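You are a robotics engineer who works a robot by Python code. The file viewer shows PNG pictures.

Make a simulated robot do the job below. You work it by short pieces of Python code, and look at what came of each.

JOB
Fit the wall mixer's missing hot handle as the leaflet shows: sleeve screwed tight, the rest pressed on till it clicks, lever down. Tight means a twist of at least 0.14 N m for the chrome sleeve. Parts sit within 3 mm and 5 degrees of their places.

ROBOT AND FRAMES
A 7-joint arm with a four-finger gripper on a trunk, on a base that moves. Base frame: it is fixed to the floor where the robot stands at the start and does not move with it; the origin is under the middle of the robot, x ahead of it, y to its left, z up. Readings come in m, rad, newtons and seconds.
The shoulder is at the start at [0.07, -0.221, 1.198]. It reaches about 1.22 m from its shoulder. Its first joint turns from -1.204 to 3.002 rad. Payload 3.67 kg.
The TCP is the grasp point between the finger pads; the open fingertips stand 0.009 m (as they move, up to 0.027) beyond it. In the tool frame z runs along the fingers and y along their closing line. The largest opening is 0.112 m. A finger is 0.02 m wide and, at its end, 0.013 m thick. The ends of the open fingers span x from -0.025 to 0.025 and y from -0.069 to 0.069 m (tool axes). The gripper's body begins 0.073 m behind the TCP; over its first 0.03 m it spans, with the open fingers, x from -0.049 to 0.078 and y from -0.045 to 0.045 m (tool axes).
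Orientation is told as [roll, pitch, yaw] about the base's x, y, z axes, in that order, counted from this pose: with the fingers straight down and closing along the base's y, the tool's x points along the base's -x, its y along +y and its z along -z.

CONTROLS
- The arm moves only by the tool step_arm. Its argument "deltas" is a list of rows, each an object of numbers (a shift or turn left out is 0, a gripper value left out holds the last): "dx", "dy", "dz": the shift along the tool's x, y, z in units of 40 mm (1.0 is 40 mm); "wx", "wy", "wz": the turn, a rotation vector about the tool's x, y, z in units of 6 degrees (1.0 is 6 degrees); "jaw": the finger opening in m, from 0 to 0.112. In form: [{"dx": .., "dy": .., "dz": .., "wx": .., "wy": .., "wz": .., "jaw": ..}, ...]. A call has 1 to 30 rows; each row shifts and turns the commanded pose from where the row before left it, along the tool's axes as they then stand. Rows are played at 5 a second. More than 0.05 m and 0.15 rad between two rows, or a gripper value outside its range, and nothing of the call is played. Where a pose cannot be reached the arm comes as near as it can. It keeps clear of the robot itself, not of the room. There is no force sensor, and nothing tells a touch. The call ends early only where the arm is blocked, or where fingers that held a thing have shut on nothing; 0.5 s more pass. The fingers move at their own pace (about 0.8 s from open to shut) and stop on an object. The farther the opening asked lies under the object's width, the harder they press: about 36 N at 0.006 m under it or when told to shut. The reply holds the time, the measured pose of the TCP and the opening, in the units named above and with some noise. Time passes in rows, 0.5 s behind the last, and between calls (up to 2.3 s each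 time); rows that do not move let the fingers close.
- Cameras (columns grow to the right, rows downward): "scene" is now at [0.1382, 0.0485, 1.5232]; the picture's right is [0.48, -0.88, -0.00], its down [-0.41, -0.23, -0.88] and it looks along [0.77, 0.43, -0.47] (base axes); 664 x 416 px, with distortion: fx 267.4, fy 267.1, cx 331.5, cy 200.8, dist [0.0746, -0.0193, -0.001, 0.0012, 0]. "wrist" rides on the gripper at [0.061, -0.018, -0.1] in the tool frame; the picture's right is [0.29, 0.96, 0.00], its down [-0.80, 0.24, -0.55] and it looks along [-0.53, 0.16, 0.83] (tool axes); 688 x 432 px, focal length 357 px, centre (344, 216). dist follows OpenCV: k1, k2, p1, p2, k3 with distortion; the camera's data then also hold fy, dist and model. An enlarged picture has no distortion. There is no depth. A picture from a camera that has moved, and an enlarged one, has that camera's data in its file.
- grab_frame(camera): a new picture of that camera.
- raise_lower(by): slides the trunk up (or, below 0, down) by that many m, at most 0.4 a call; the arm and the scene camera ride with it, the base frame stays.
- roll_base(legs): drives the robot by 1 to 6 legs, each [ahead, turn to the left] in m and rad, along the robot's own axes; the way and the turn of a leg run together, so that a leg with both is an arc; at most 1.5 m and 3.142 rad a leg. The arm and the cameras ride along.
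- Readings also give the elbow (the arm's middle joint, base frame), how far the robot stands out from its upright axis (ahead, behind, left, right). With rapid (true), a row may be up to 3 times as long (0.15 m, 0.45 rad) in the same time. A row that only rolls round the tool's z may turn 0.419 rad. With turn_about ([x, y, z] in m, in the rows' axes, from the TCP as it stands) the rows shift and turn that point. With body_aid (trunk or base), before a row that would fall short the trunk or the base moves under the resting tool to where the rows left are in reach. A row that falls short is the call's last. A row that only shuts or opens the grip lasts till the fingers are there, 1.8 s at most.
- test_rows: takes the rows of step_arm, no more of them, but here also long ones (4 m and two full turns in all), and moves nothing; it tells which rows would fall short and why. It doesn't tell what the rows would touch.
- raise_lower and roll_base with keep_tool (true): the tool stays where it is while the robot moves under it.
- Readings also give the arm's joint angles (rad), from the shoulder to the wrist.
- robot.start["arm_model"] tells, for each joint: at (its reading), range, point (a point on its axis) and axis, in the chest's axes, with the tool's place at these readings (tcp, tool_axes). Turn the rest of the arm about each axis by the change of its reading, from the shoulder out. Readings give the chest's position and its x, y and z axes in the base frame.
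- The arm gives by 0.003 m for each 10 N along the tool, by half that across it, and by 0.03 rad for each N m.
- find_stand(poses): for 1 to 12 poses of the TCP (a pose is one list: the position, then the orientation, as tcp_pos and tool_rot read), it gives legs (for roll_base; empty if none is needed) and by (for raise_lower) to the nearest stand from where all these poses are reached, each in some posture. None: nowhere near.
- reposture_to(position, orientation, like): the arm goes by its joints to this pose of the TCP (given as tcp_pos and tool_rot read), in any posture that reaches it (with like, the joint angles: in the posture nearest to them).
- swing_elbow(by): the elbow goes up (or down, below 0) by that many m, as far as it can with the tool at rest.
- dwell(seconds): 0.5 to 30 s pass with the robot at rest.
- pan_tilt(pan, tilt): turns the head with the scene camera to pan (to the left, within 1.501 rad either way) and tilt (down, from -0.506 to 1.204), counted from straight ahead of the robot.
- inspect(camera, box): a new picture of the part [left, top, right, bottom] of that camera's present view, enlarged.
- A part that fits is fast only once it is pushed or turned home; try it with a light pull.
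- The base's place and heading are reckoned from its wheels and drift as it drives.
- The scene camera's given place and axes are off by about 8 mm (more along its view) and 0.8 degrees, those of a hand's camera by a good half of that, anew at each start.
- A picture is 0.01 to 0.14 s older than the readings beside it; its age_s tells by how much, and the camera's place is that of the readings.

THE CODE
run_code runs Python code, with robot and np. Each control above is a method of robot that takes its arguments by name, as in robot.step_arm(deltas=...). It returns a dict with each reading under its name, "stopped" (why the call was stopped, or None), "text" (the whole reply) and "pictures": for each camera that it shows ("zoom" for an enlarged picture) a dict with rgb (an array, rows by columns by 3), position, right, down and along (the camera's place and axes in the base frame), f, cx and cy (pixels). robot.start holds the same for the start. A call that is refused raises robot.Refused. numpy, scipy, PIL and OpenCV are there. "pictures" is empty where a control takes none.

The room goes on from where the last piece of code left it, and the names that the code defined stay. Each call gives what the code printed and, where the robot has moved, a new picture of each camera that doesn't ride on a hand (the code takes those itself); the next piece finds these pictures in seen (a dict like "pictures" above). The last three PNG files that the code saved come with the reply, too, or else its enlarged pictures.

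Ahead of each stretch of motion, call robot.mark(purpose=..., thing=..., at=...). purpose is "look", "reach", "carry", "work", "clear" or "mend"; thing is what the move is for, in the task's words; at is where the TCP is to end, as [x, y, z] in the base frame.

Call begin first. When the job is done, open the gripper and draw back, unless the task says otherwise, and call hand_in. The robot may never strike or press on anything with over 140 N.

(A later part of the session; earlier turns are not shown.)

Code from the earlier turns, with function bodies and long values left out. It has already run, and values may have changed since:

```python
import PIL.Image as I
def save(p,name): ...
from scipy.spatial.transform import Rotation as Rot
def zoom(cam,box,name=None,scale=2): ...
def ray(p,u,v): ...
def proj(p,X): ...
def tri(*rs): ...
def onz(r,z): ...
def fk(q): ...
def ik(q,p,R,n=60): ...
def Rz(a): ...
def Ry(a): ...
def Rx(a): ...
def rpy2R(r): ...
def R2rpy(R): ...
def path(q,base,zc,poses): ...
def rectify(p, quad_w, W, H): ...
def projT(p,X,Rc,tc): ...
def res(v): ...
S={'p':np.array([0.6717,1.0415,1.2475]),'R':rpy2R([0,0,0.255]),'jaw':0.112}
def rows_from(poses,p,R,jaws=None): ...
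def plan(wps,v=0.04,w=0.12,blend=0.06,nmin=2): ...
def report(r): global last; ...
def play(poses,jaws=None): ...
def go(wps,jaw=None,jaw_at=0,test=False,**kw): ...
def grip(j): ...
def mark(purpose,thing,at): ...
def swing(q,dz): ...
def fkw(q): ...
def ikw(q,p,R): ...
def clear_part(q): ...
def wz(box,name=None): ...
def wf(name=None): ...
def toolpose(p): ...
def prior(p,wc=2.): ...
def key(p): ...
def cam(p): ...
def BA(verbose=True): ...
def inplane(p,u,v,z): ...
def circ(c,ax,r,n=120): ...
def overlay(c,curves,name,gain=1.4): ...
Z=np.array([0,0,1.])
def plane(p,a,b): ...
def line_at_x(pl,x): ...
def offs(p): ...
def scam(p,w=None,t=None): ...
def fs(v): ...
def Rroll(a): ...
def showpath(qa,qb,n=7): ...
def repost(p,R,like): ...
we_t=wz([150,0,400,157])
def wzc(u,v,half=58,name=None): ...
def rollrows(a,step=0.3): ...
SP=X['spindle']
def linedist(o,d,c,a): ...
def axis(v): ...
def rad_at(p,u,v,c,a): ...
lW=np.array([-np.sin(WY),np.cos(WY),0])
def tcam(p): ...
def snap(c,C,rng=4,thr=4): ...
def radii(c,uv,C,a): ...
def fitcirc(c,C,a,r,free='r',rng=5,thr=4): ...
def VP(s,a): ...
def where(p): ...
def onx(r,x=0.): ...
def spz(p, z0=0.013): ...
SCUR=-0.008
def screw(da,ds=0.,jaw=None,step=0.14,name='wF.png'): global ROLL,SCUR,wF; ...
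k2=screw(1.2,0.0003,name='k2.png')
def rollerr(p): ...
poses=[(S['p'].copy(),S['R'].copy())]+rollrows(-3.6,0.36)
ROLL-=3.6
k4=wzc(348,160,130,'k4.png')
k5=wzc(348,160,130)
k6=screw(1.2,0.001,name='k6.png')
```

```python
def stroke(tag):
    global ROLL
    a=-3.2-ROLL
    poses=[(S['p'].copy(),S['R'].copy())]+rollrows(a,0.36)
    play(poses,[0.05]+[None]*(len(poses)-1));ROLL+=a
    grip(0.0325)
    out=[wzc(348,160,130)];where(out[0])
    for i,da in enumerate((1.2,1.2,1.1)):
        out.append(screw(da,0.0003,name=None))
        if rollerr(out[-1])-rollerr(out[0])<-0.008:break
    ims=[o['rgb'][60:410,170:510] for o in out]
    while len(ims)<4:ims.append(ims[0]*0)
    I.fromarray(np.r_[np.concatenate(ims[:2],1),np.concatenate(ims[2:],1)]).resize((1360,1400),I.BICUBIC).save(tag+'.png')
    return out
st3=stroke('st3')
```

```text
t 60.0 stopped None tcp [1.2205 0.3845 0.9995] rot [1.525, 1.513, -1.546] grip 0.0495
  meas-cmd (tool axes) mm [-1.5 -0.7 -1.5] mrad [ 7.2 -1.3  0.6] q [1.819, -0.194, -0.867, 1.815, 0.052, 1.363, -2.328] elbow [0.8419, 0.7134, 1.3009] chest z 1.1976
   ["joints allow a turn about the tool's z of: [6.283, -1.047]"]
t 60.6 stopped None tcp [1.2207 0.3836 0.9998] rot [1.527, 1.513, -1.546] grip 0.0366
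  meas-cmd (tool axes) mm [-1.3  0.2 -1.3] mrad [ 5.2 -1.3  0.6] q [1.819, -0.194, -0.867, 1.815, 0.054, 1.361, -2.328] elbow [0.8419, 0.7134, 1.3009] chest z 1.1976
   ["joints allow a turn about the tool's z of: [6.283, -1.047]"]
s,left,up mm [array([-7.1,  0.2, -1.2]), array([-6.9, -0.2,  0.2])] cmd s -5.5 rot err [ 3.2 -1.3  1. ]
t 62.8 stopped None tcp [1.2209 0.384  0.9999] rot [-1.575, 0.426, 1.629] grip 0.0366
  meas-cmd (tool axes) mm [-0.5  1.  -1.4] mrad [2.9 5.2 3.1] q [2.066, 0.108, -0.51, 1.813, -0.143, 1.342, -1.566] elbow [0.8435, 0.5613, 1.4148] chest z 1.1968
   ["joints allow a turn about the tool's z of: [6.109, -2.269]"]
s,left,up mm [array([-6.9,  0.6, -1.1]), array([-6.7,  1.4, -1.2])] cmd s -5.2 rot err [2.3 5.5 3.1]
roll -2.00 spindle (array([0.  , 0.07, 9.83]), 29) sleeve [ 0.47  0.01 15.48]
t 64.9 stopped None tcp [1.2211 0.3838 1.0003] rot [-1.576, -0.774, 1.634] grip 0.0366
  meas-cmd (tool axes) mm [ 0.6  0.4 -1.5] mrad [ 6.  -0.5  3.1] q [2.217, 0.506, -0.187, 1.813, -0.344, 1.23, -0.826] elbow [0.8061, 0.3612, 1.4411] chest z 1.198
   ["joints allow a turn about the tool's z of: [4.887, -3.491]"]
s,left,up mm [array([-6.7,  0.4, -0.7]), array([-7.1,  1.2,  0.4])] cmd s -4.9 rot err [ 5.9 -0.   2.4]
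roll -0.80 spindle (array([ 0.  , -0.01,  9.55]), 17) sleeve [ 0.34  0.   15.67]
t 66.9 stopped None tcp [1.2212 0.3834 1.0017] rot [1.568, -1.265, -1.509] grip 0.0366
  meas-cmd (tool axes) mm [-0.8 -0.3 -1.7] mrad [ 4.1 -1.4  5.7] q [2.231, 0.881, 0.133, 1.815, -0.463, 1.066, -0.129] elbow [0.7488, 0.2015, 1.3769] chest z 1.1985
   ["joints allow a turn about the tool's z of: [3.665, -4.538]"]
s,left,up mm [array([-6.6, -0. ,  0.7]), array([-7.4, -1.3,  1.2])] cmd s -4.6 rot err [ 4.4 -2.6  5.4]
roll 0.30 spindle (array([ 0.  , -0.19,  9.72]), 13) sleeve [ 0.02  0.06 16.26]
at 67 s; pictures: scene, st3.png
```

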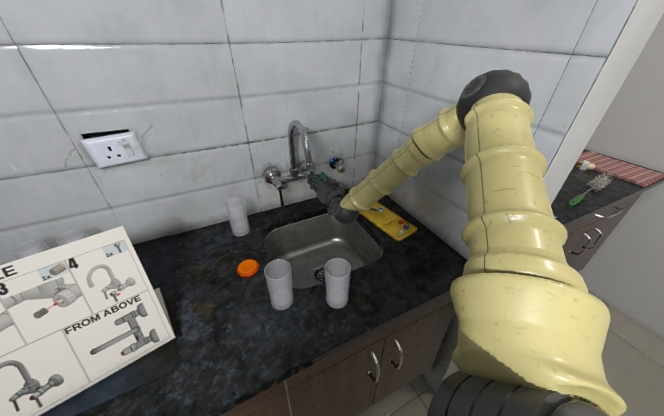

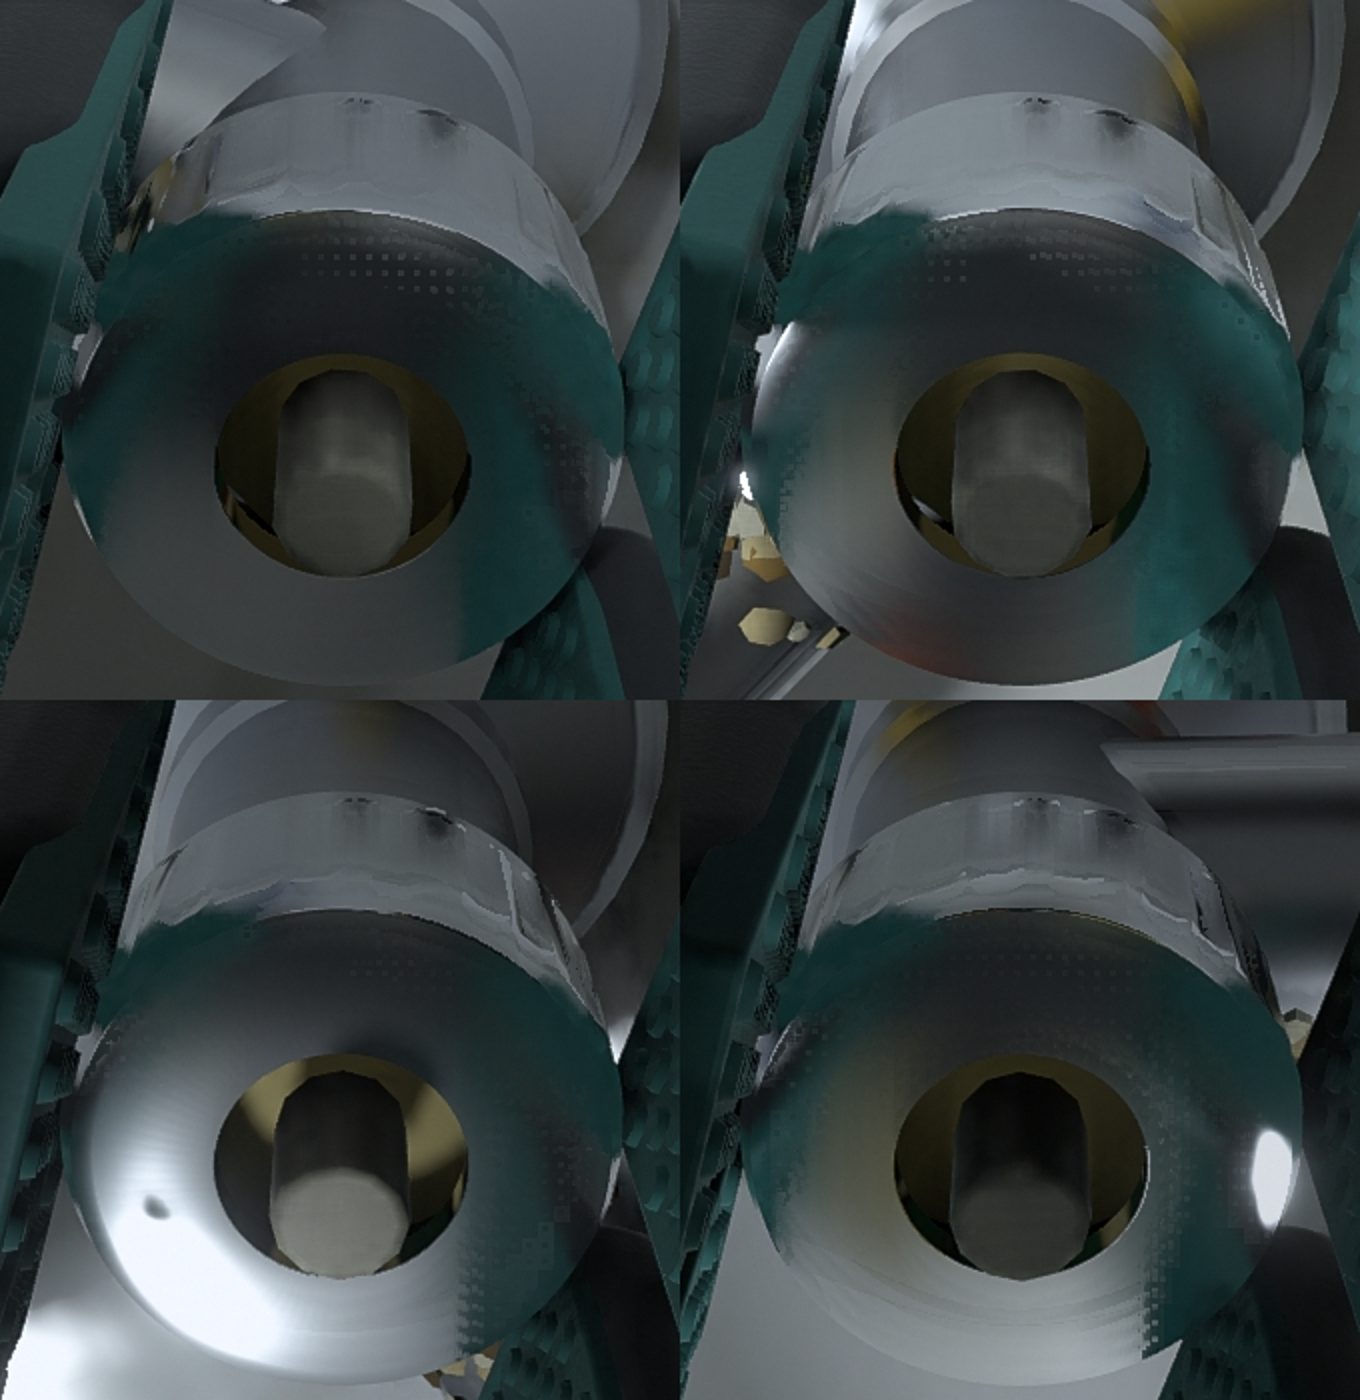

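```python
SCUR-=0.0007
st4=stroke('st4')
```

```text
t 69.8 stopped None tcp [1.2207 0.3854 1.0014] rot [1.503, 1.516, -1.574] grip 0.0503
  meas-cmd (tool axes) mm [ 0.4 -1.5 -2.1] mrad [ 1.2 -2.7  3.7] q [1.82, -0.195, -0.867, 1.815, 0.052, 1.36, -2.327] elbow [0.8428, 0.712, 1.2989] chest z 1.1983
   ["joints allow a turn about the tool's z of: [6.283, -1.047]"]
t 70.3 stopped None tcp [1.2205 0.3837 1.0002] rot [1.509, 1.516, -1.571] grip 0.0364
  meas-cmd (tool axes) mm [-0.9  0.2 -2.4] mrad [-1.8 -2.6  3.7] q [1.82, -0.195, -0.867, 1.817, 0.056, 1.358, -2.328] elbow [0.8428, 0.712, 1.2989] chest z 1.1982
   ["joints allow a turn about the tool's z of: [6.283, -1.047]"]
s,left,up mm [array([-7.3,  0.3, -0.8]), array([-7.7,  1.3,  1.3])] cmd s -4.6 rot err [-1.4 -3.2  3. ]
t 72.5 stopped None tcp [1.2206 0.3839 1.    ] rot [-1.57, 0.422, 1.63] grip 0.036
  meas-cmd (tool axes) mm [-0.4  1.  -1.9] mrad [-1.7  4.2  7.2] q [2.068, 0.108, -0.51, 1.817, -0.147, 1.339, -1.562] elbow [0.8427, 0.5602, 1.4138] chest z 1.1971
   ["joints allow a turn about the tool's z of: [6.109, -2.269]"]
s,left,up mm [array([-7.2,  0.5, -1. ]), array([-7.3,  0.1,  0.7])] cmd s -5.0 rot err [-0.8  4.8  7.1]
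roll -2.00 spindle (array([ 0.  ,  0.02, 10.15]), 29) sleeve [ 0.24 -0.06 16.7 ]
t 74.8 stopped None tcp [1.2208 0.3839 1.0002] rot [-1.573, -0.776, 1.632] grip 0.036
  meas-cmd (tool axes) mm [ 0.6  0.6 -2. ] mrad [4.4 1.  5.1] q [2.218, 0.506, -0.188, 1.817, -0.346, 1.229, -0.822] elbow [0.804, 0.3595, 1.4413] chest z 1.1973
   ["joints allow a turn about the tool's z of: [4.887, -3.491]"]
s,left,up mm [array([-7. ,  0.5, -0.8]), array([-7.5, -0.1,  0.9])] cmd s -4.7 rot err [3.3 0.8 4.8]
roll -0.80 spindle (array([ 0.  , -0.07,  9.9 ]), 30) sleeve [ 0.15 -0.07 16.98]
t 76.7 stopped None tcp [1.221  0.3838 1.0002] rot [1.571, -1.265, -1.511] grip 0.036
  meas-cmd (tool axes) mm [ 0.8 -0.4 -2.1] mrad [ 3.  -2.   5.7] q [2.234, 0.881, 0.131, 1.817, -0.463, 1.066, -0.129] elbow [0.746, 0.2026, 1.3766] chest z 1.197
   ["joints allow a turn about the tool's z of: [3.665, -4.538]"]
s,left,up mm [array([-6.8,  0.4, -0.8]), array([-7.3,  1. ,  0.9])] cmd s -4.4 rot err [ 2.8 -1.8  6.3]
roll 0.30 spindle (array([ 0.  , -0.06,  9.76]), 30) sleeve [-0.2  -0.01 17.63]
at 77 s; pictures: scene, st4.png
```

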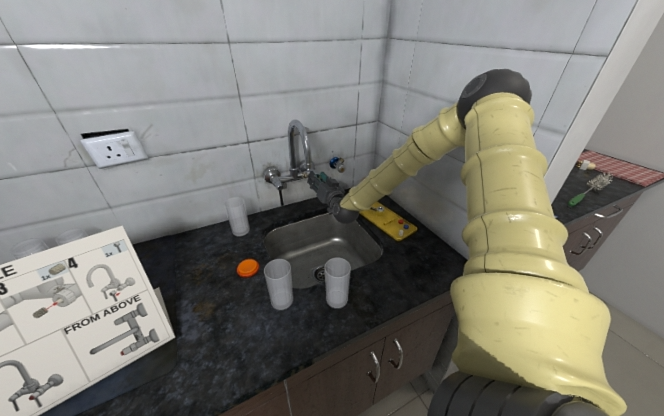

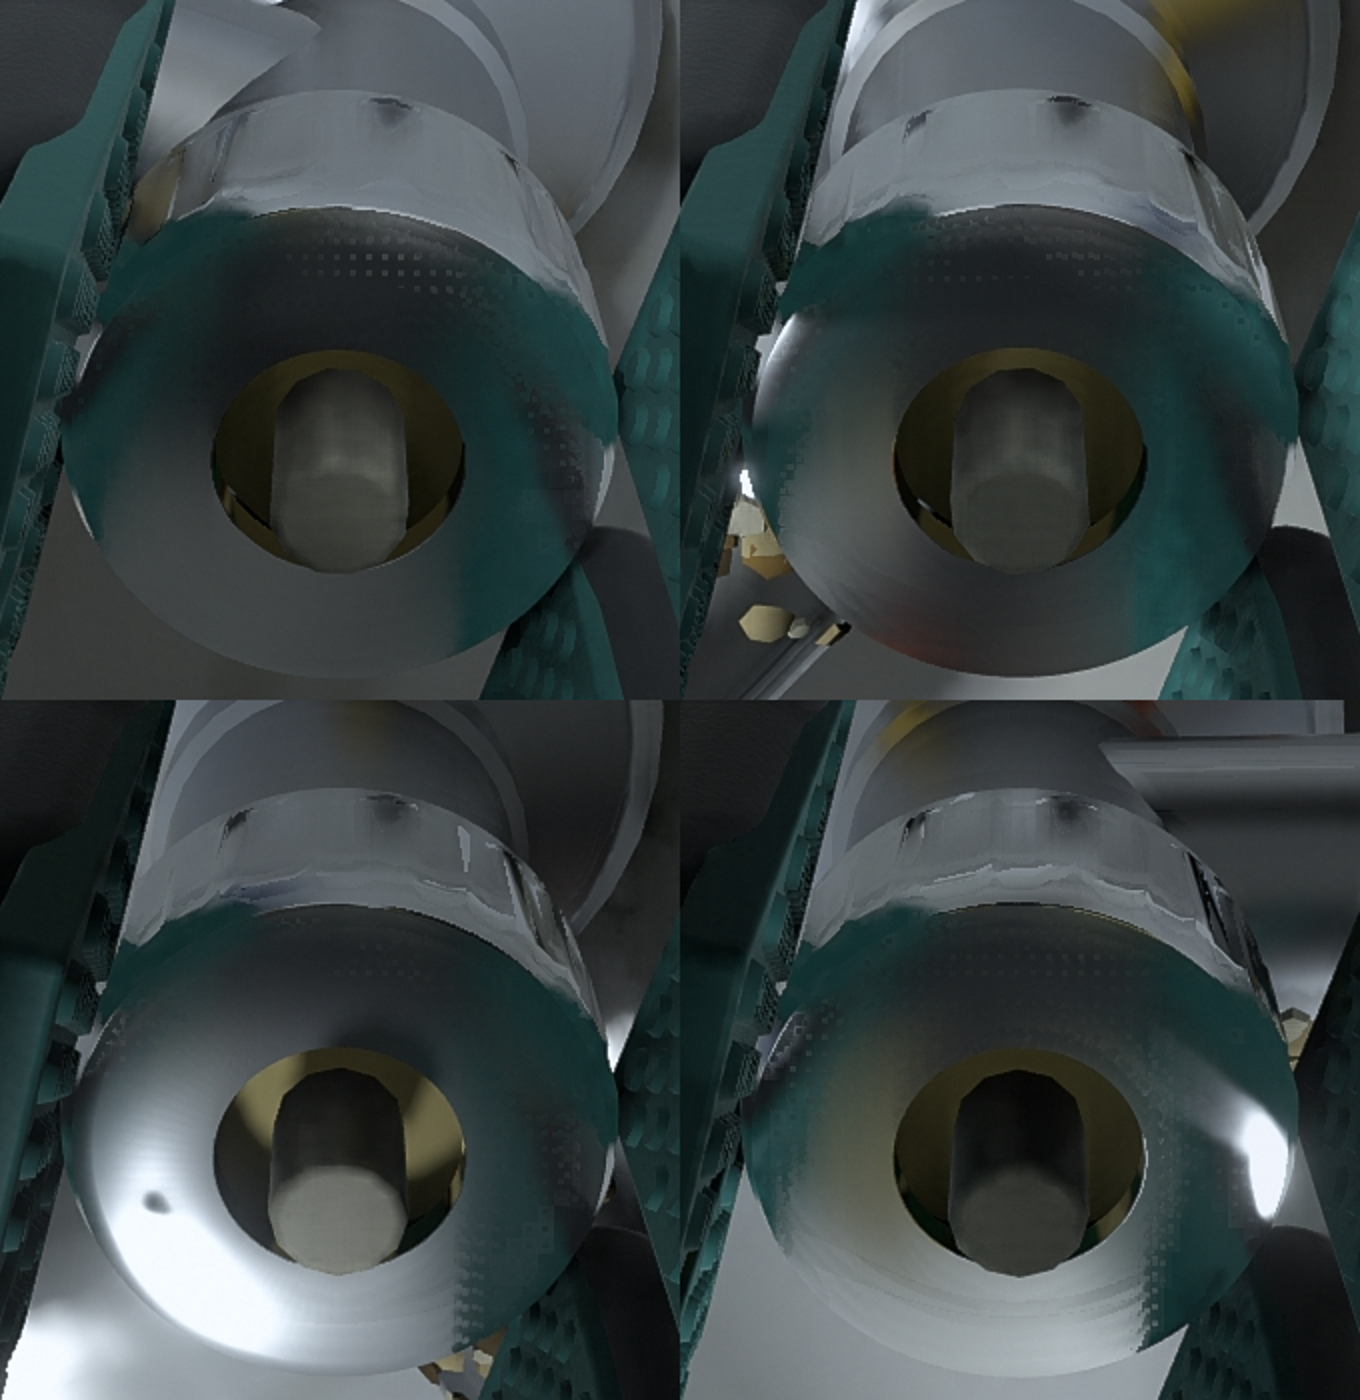

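```python
st5=stroke('st5')
```

```text
t 80.7 stopped None tcp [1.2194 0.3838 1.0013] rot [1.537, 1.514, -1.545] grip 0.0497
  meas-cmd (tool axes) mm [ 0.2  0.  -3.7] mrad [-3.8 -1.2  1.6] q [1.819, -0.195, -0.867, 1.819, 0.058, 1.361, -2.33] elbow [0.8439, 0.7149, 1.3003] chest z 1.1987
   ["joints allow a turn about the tool's z of: [6.283, -1.047]"]
t 81.3 stopped None tcp [1.2197 0.3835 1.001 ] rot [1.557, 1.514, -1.521] grip 0.0365
  meas-cmd (tool axes) mm [-0.1  0.3 -3.4] mrad [0.1 0.1 1.6] q [1.817, -0.195, -0.867, 1.817, 0.059, 1.361, -2.33] elbow [0.8441, 0.7113, 1.3002] chest z 1.1987
   ["joints allow a turn about the tool's z of: [6.283, -1.047]"]
s,left,up mm [array([-8.1,  0.2,  0. ]), array([-8.1,  1. ,  0.7])] cmd s -4.4 rot err [-0.3  0.6  1.9]
t 83.5 stopped None tcp [1.2199 0.3837 1.0011] rot [-1.572, 0.424, 1.633] grip 0.0361
  meas-cmd (tool axes) mm [ 0.2  0.  -3.5] mrad [1.5 1.5 5.1] q [2.066, 0.108, -0.511, 1.817, -0.148, 1.342, -1.56] elbow [0.8422, 0.5567, 1.4149] chest z 1.1986
   ["joints allow a turn about the tool's z of: [6.109, -2.269]"]
s,left,up mm [array([-7.9,  0.3,  0.1]), array([-8.4,  2. , -0.2])] cmd s -4.1 rot err [1.  1.7 4.7]
roll -2.00 spindle (array([ 0.  , -0.05, 10.54]), 24) sleeve [ 0.32 -0.09 17.5 ]
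t 85.6 stopped None tcp [1.2205 0.384  1.0012] rot [-1.572, -0.776, 1.634] grip 0.0361
  meas-cmd (tool axes) mm [-0.2 -0.  -3.2] mrad [ 2.  -0.5  5.1] q [2.22, 0.513, -0.185, 1.817, -0.351, 1.223, -0.826] elbow [0.805, 0.3573, 1.442] chest z 1.1976
   ["joints allow a turn about the tool's z of: [4.887, -3.491]"]
s,left,up mm [array([-7.3,  0.6,  0.2]), array([-8.4,  1.4,  0.7])] cmd s -3.8 rot err [ 1.1 -0.2  5.7]
roll -0.80 spindle (array([ 0. , -0. , 10.2]), 31) sleeve [ 0.16 -0.08 17.78]
t 87.5 stopped None tcp [1.2207 0.3839 1.0012] rot [1.574, -1.269, -1.511] grip 0.0361
  meas-cmd (tool axes) mm [-0.1  0.  -3.3] mrad [ 0.  -2.   1.7] q [2.236, 0.878, 0.124, 1.817, -0.466, 1.066, -0.127] elbow [0.7478, 0.1992, 1.3776] chest z 1.1978
   ["joints allow a turn about the tool's z of: [3.665, -4.538]"]
s,left,up mm [array([-7.1,  0.5,  0.2]), array([-6.5, -0.5,  1.2])] cmd s -3.5 rot err [ 0.8 -1.7  2.1]
roll 0.30 spindle (array([ 0.  , -0.01, 10.04]), 30) sleeve [-0.2  -0.01 18.42]
at 87 s; pictures: scene, st5.png
```

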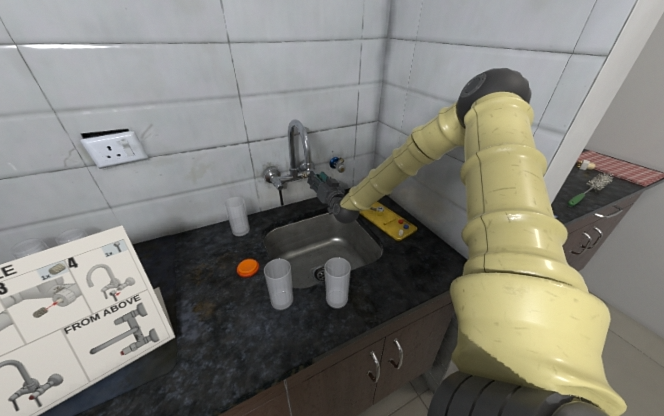

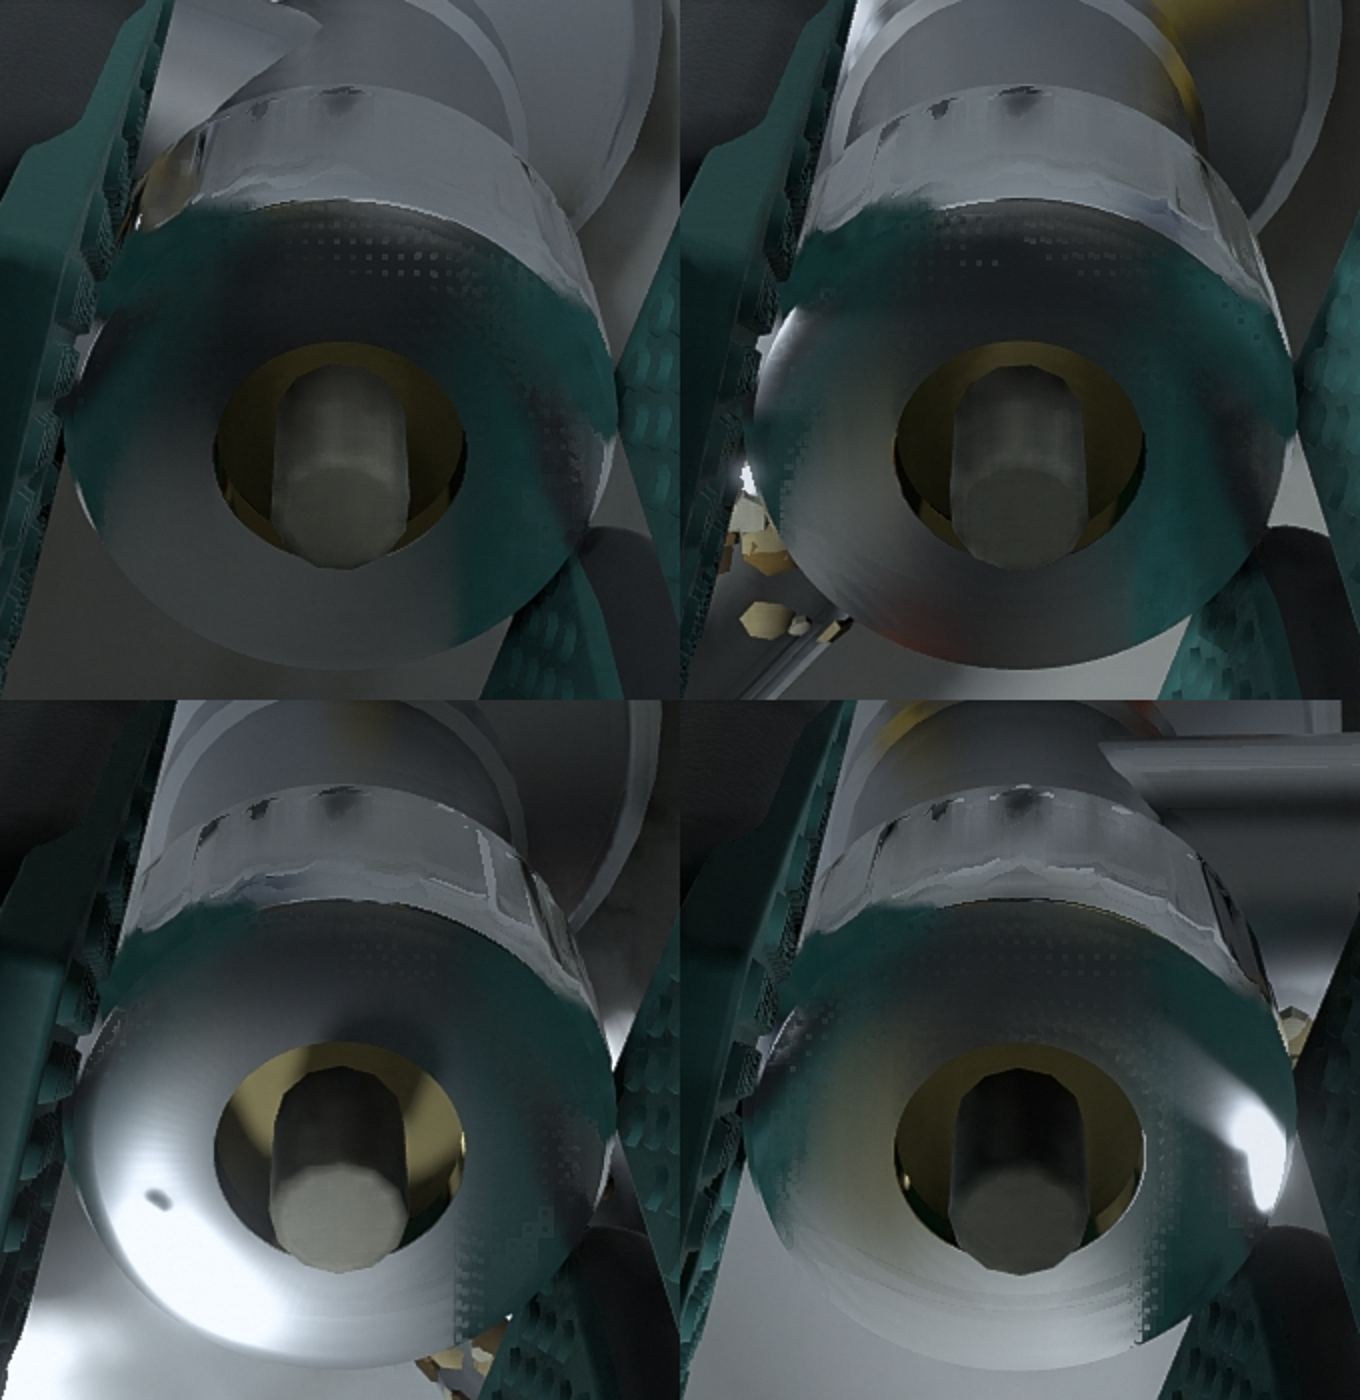

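```python
def stroke(tag,fw=0.0015,steps=(1.2,1.2,1.1)):
    global ROLL,SCUR
    a=-3.2-ROLL;SCUR+=fw;n=int(np.ceil(abs(a)/0.36))
    p=VP(SCUR,ROLL)[0]
    poses=[(p,S['R']@Rz(a*i/n)) for i in range(n+1)]
    play(poses,[0.05]+[None]*(len(poses)-1));ROLL+=a
    grip(0.0325)
    out=[wzc(348,160,130)];where(out[0])
    for i,da in enumerate(steps):
        out.append(screw(da,0.0003,name=None))
        if rollerr(out[-1])-rollerr(out[-2])<-0.007:break
    ims=[o['rgb'][60:410,170:510] for o in out]
    while len(ims)<4:ims.append(ims[0]*0)
    I.fromarray(np.r_[np.concatenate(ims[:2],1),np.concatenate(ims[2:],1)]).resize((1360,1400),I.BICUBIC).save(tag+'.png')
    return out
st6=stroke('st6')
```

```text
t 90.1 stopped None tcp [1.2228 0.3839 1.0013] rot [1.5, 1.516, -1.576] grip 0.0492
  meas-cmd (tool axes) mm [ 0.2  0.2 -2.7] mrad [ 2.2 -2.8  3.7] q [1.819, -0.194, -0.869, 1.812, 0.052, 1.358, -2.325] elbow [0.8429, 0.7107, 1.3022] chest z 1.1974
   ["joints allow a turn about the tool's z of: [6.283, -1.047]"]
t 90.8 stopped None tcp [1.2203 0.3831 1.0012] rot [1.499, 1.518, -1.579] grip 0.0364
  meas-cmd (tool axes) mm [ 0.1  0.8 -5.2] mrad [ 0.2 -2.9  5.7] q [1.819, -0.195, -0.869, 1.815, 0.052, 1.358, -2.323] elbow [0.8429, 0.7107, 1.3022] chest z 1.1973
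   ["joints allow a turn about the tool's z of: [6.283, -1.047]"]
s,left,up mm [array([-7.5, -0.3,  0.2]), array([-7.6, -0.3, -0.3])] cmd s -2.0 rot err [-0.1 -3.8  5.2]
t 93.0 stopped None tcp [1.2205 0.3831 1.001 ] rot [-1.572, 0.434, 1.637] grip 0.0364
  meas-cmd (tool axes) mm [ 0.7  0.4 -5.3] mrad [ 3.2 -2.1 -4.9] q [2.068, 0.11, -0.515, 1.813, -0.155, 1.34, -1.567] elbow [0.8419, 0.5583, 1.4148] chest z 1.1969
   ["joints allow a turn about the tool's z of: [6.109, -2.269]"]
s,left,up mm [array([-7.3, -0.3,  0. ]), array([-6.9,  1.1,  0.6])] cmd s -1.7 rot err [ 2.5 -1.8 -4.9]
roll -2.00 spindle (array([ 0.  , -0.21,  9.54]), 19) sleeve [ 0.02 -0.08 17.03]
at 93 s; pictures: scene, st6.png
```

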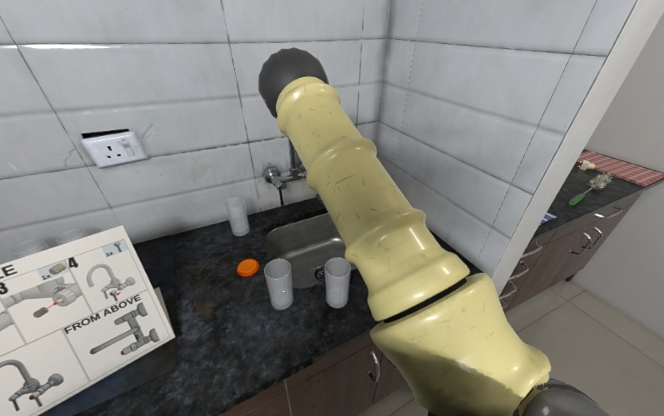

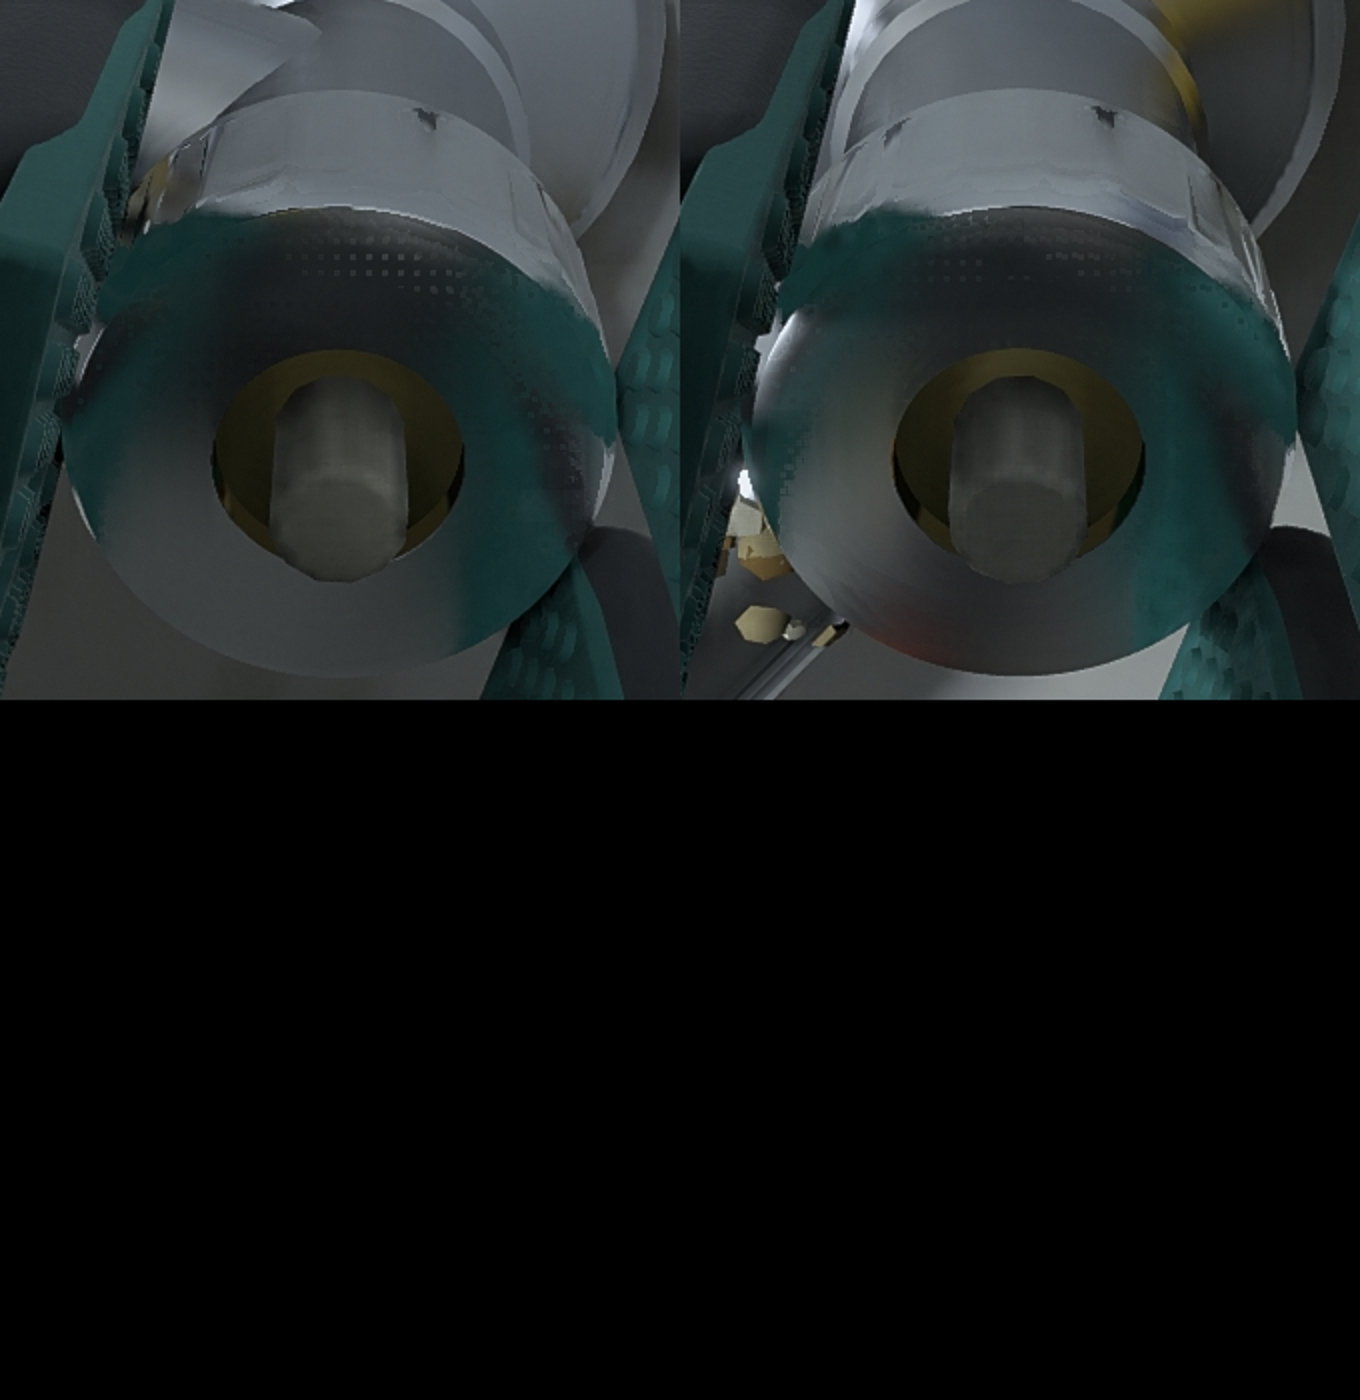

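```python
k9=screw(0.15,0,step=0.05,name=None)
I.fromarray(np.concatenate([o['rgb'][60:410,170:510] for o in (st6[-1],k9)],1)).resize((1360,700),I.BICUBIC).save('k9.png')
```

```text
t 94.0 stopped None tcp [1.2204 0.3831 1.001 ] rot [-1.57, 0.283, 1.633] grip 0.036
  meas-cmd (tool axes) mm [ 0.7  0.3 -5.4] mrad [-0.3  1.4 -3.9] q [2.091, 0.155, -0.473, 1.813, -0.178, 1.332, -1.47] elbow [0.8384, 0.5359, 1.4245] chest z 1.197
   ["joints allow a turn about the tool's z of: [5.934, -2.443]"]
s,left,up mm [array([-7.4, -0.3,  0. ]), array([-7.1,  1. , -0.5])] cmd s -1.7 rot err [ 1.5 -0.1 -3. ]
roll -1.85 spindle (array([ 0.  , -0.33,  9.51]), 15) sleeve [-0.19  0.02 17.55]
at 94 s; pictures: scene, k9.png
```

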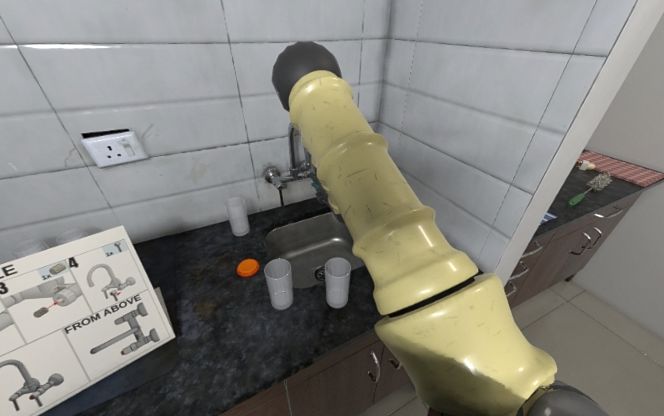

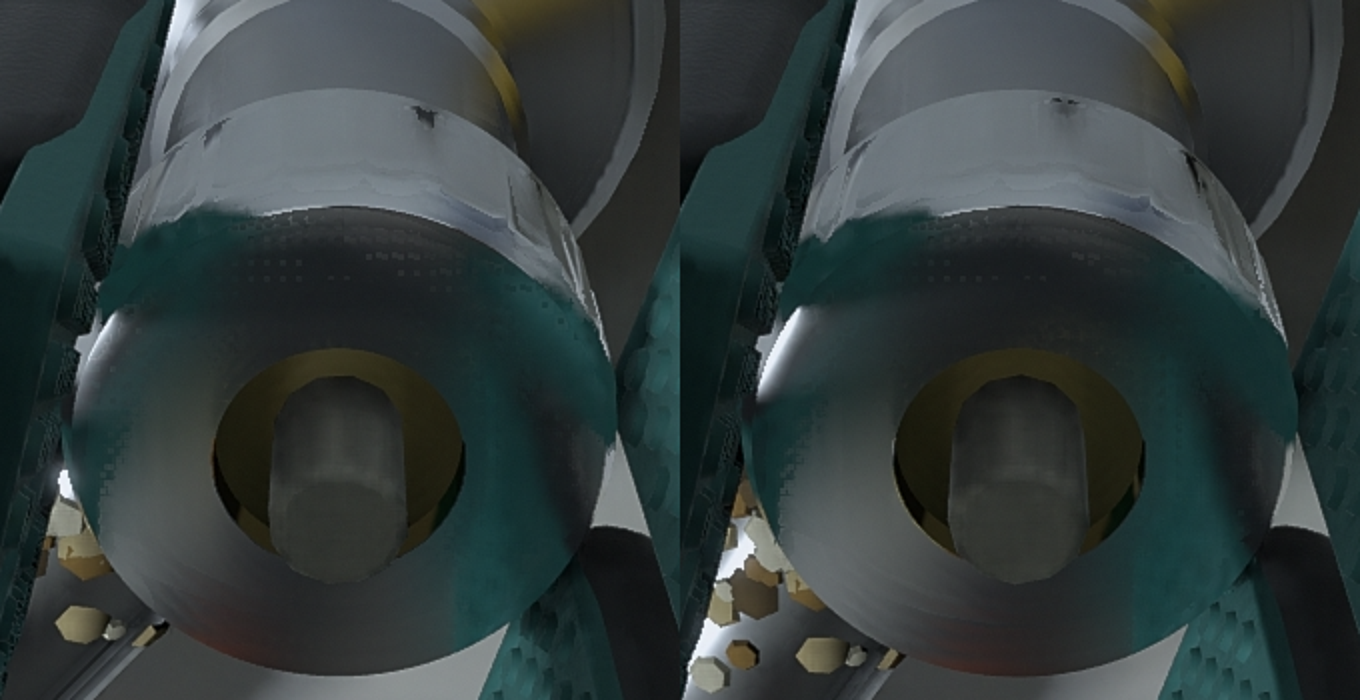

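```python
k10=screw(0.15,0,jaw=0.028,step=0.03,name=None)
I.fromarray(np.concatenate([o['rgb'][60:410,170:510] for o in (k9,k10)],1)).resize((1360,700),I.BICUBIC).save('k9.png')
```

```text
t 95.3 stopped None tcp [1.2206 0.383  1.001 ] rot [-1.57, 0.137, 1.636] grip 0.036
  meas-cmd (tool axes) mm [ 0.9  0.2 -5.3] mrad [ 0.3 -1.6 -7.9] q [2.112, 0.199, -0.436, 1.812, -0.206, 1.323, -1.377] elbow [0.8369, 0.512, 1.4316] chest z 1.1969
   ["joints allow a turn about the tool's z of: [5.76, -2.618]"]
s,left,up mm [array([-7.2, -0.4,  0. ]), array([-6.9,  0.5, -0. ])] cmd s -1.7 rot err [ 1.4 -2.  -8.8]
roll -1.70 spindle (array([ 0.  , -0.33,  9.09]), 18) sleeve [-0.16 -0.04 17.21]
at 95 s; pictures: scene, k9.png
```

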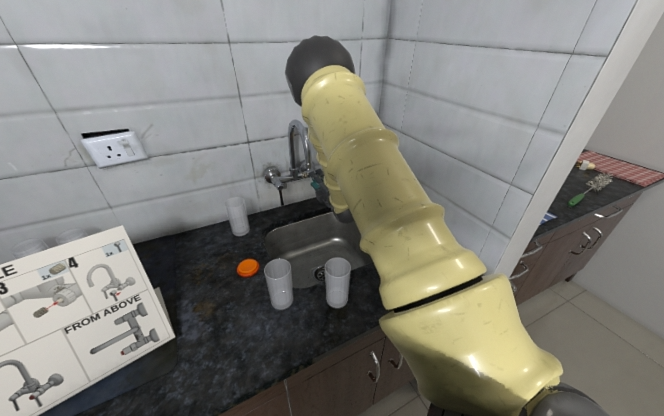

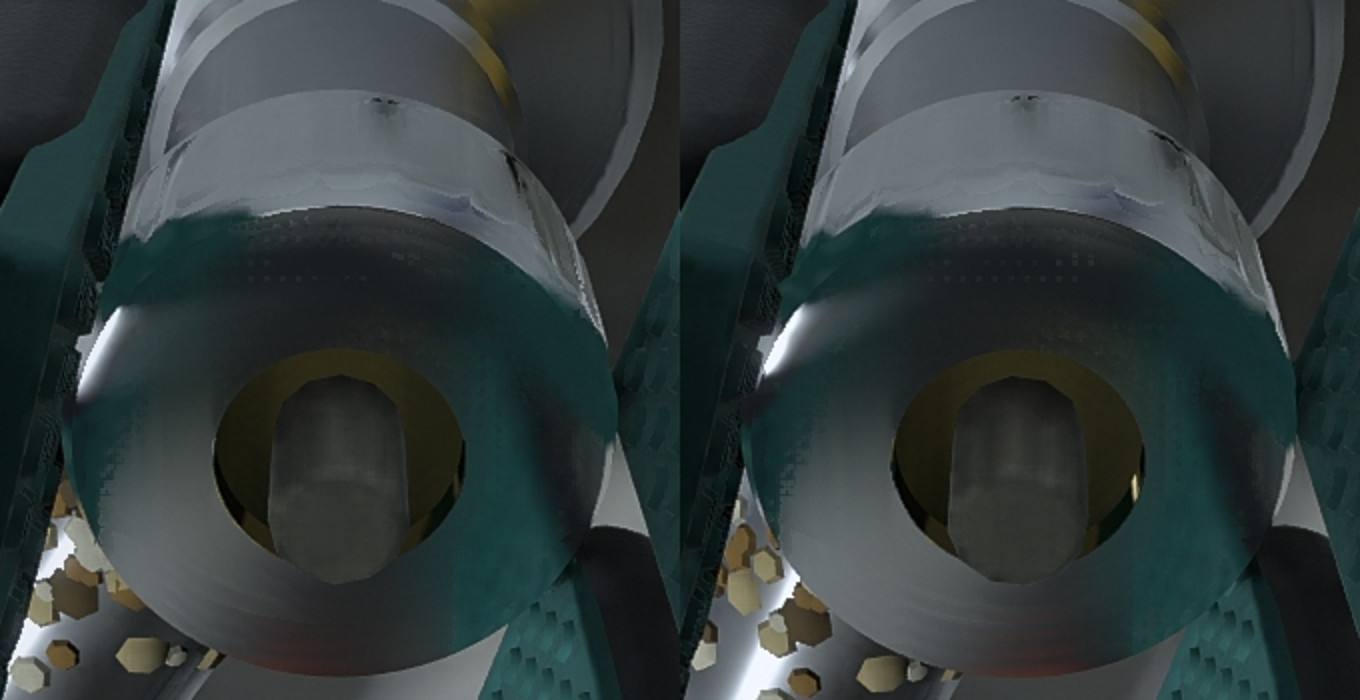

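```python
mark('clear','chrome sleeve',VP(-0.12,0)[0])
poses=[(S['p'].copy(),S['R'].copy())]+plan([VP(-0.04,ROLL),VP(-0.11,-1.1)],v=0.03,blend=0.1)
play(poses,[0.05]+[None]*(len(poses)-1));ROLL=-1.1
wG=wf();u,v=proj(cam(wG),SP);wG_v=wzc(u,v-10,75,'g.png');where(wG)
sc=zoom('scene',[292,158,342,190],'sc.png')
I.fromarray(we_t['rgb']).resize((1376,864),I.BICUBIC).save('wet.png')
```

```text
t 97.9 stopped None tcp [1.113  0.3762 1.0002] rot [-1.573, -0.473, 1.634] grip 0.0503
  meas-cmd (tool axes) mm [ 1.3  0.3 -4.8] mrad [ 3.1 -0.2  2.1] q [2.265, 0.422, -0.339, 2.065, -0.347, 1.452, -1.049] elbow [0.7986, 0.3942, 1.4699] chest z 1.1982
   ["joints allow a turn about the tool's z of: [5.061, -2.967]"]
s,left,up mm [array([-115.1,   -0.5,   -0.8]), array([-116. ,    0.5,   -0.2])] cmd s -110.0 rot err [ 1.2 -1.8  1.5]
at 98 s; pictures: scene, g.png, sc.png, wet.png
```

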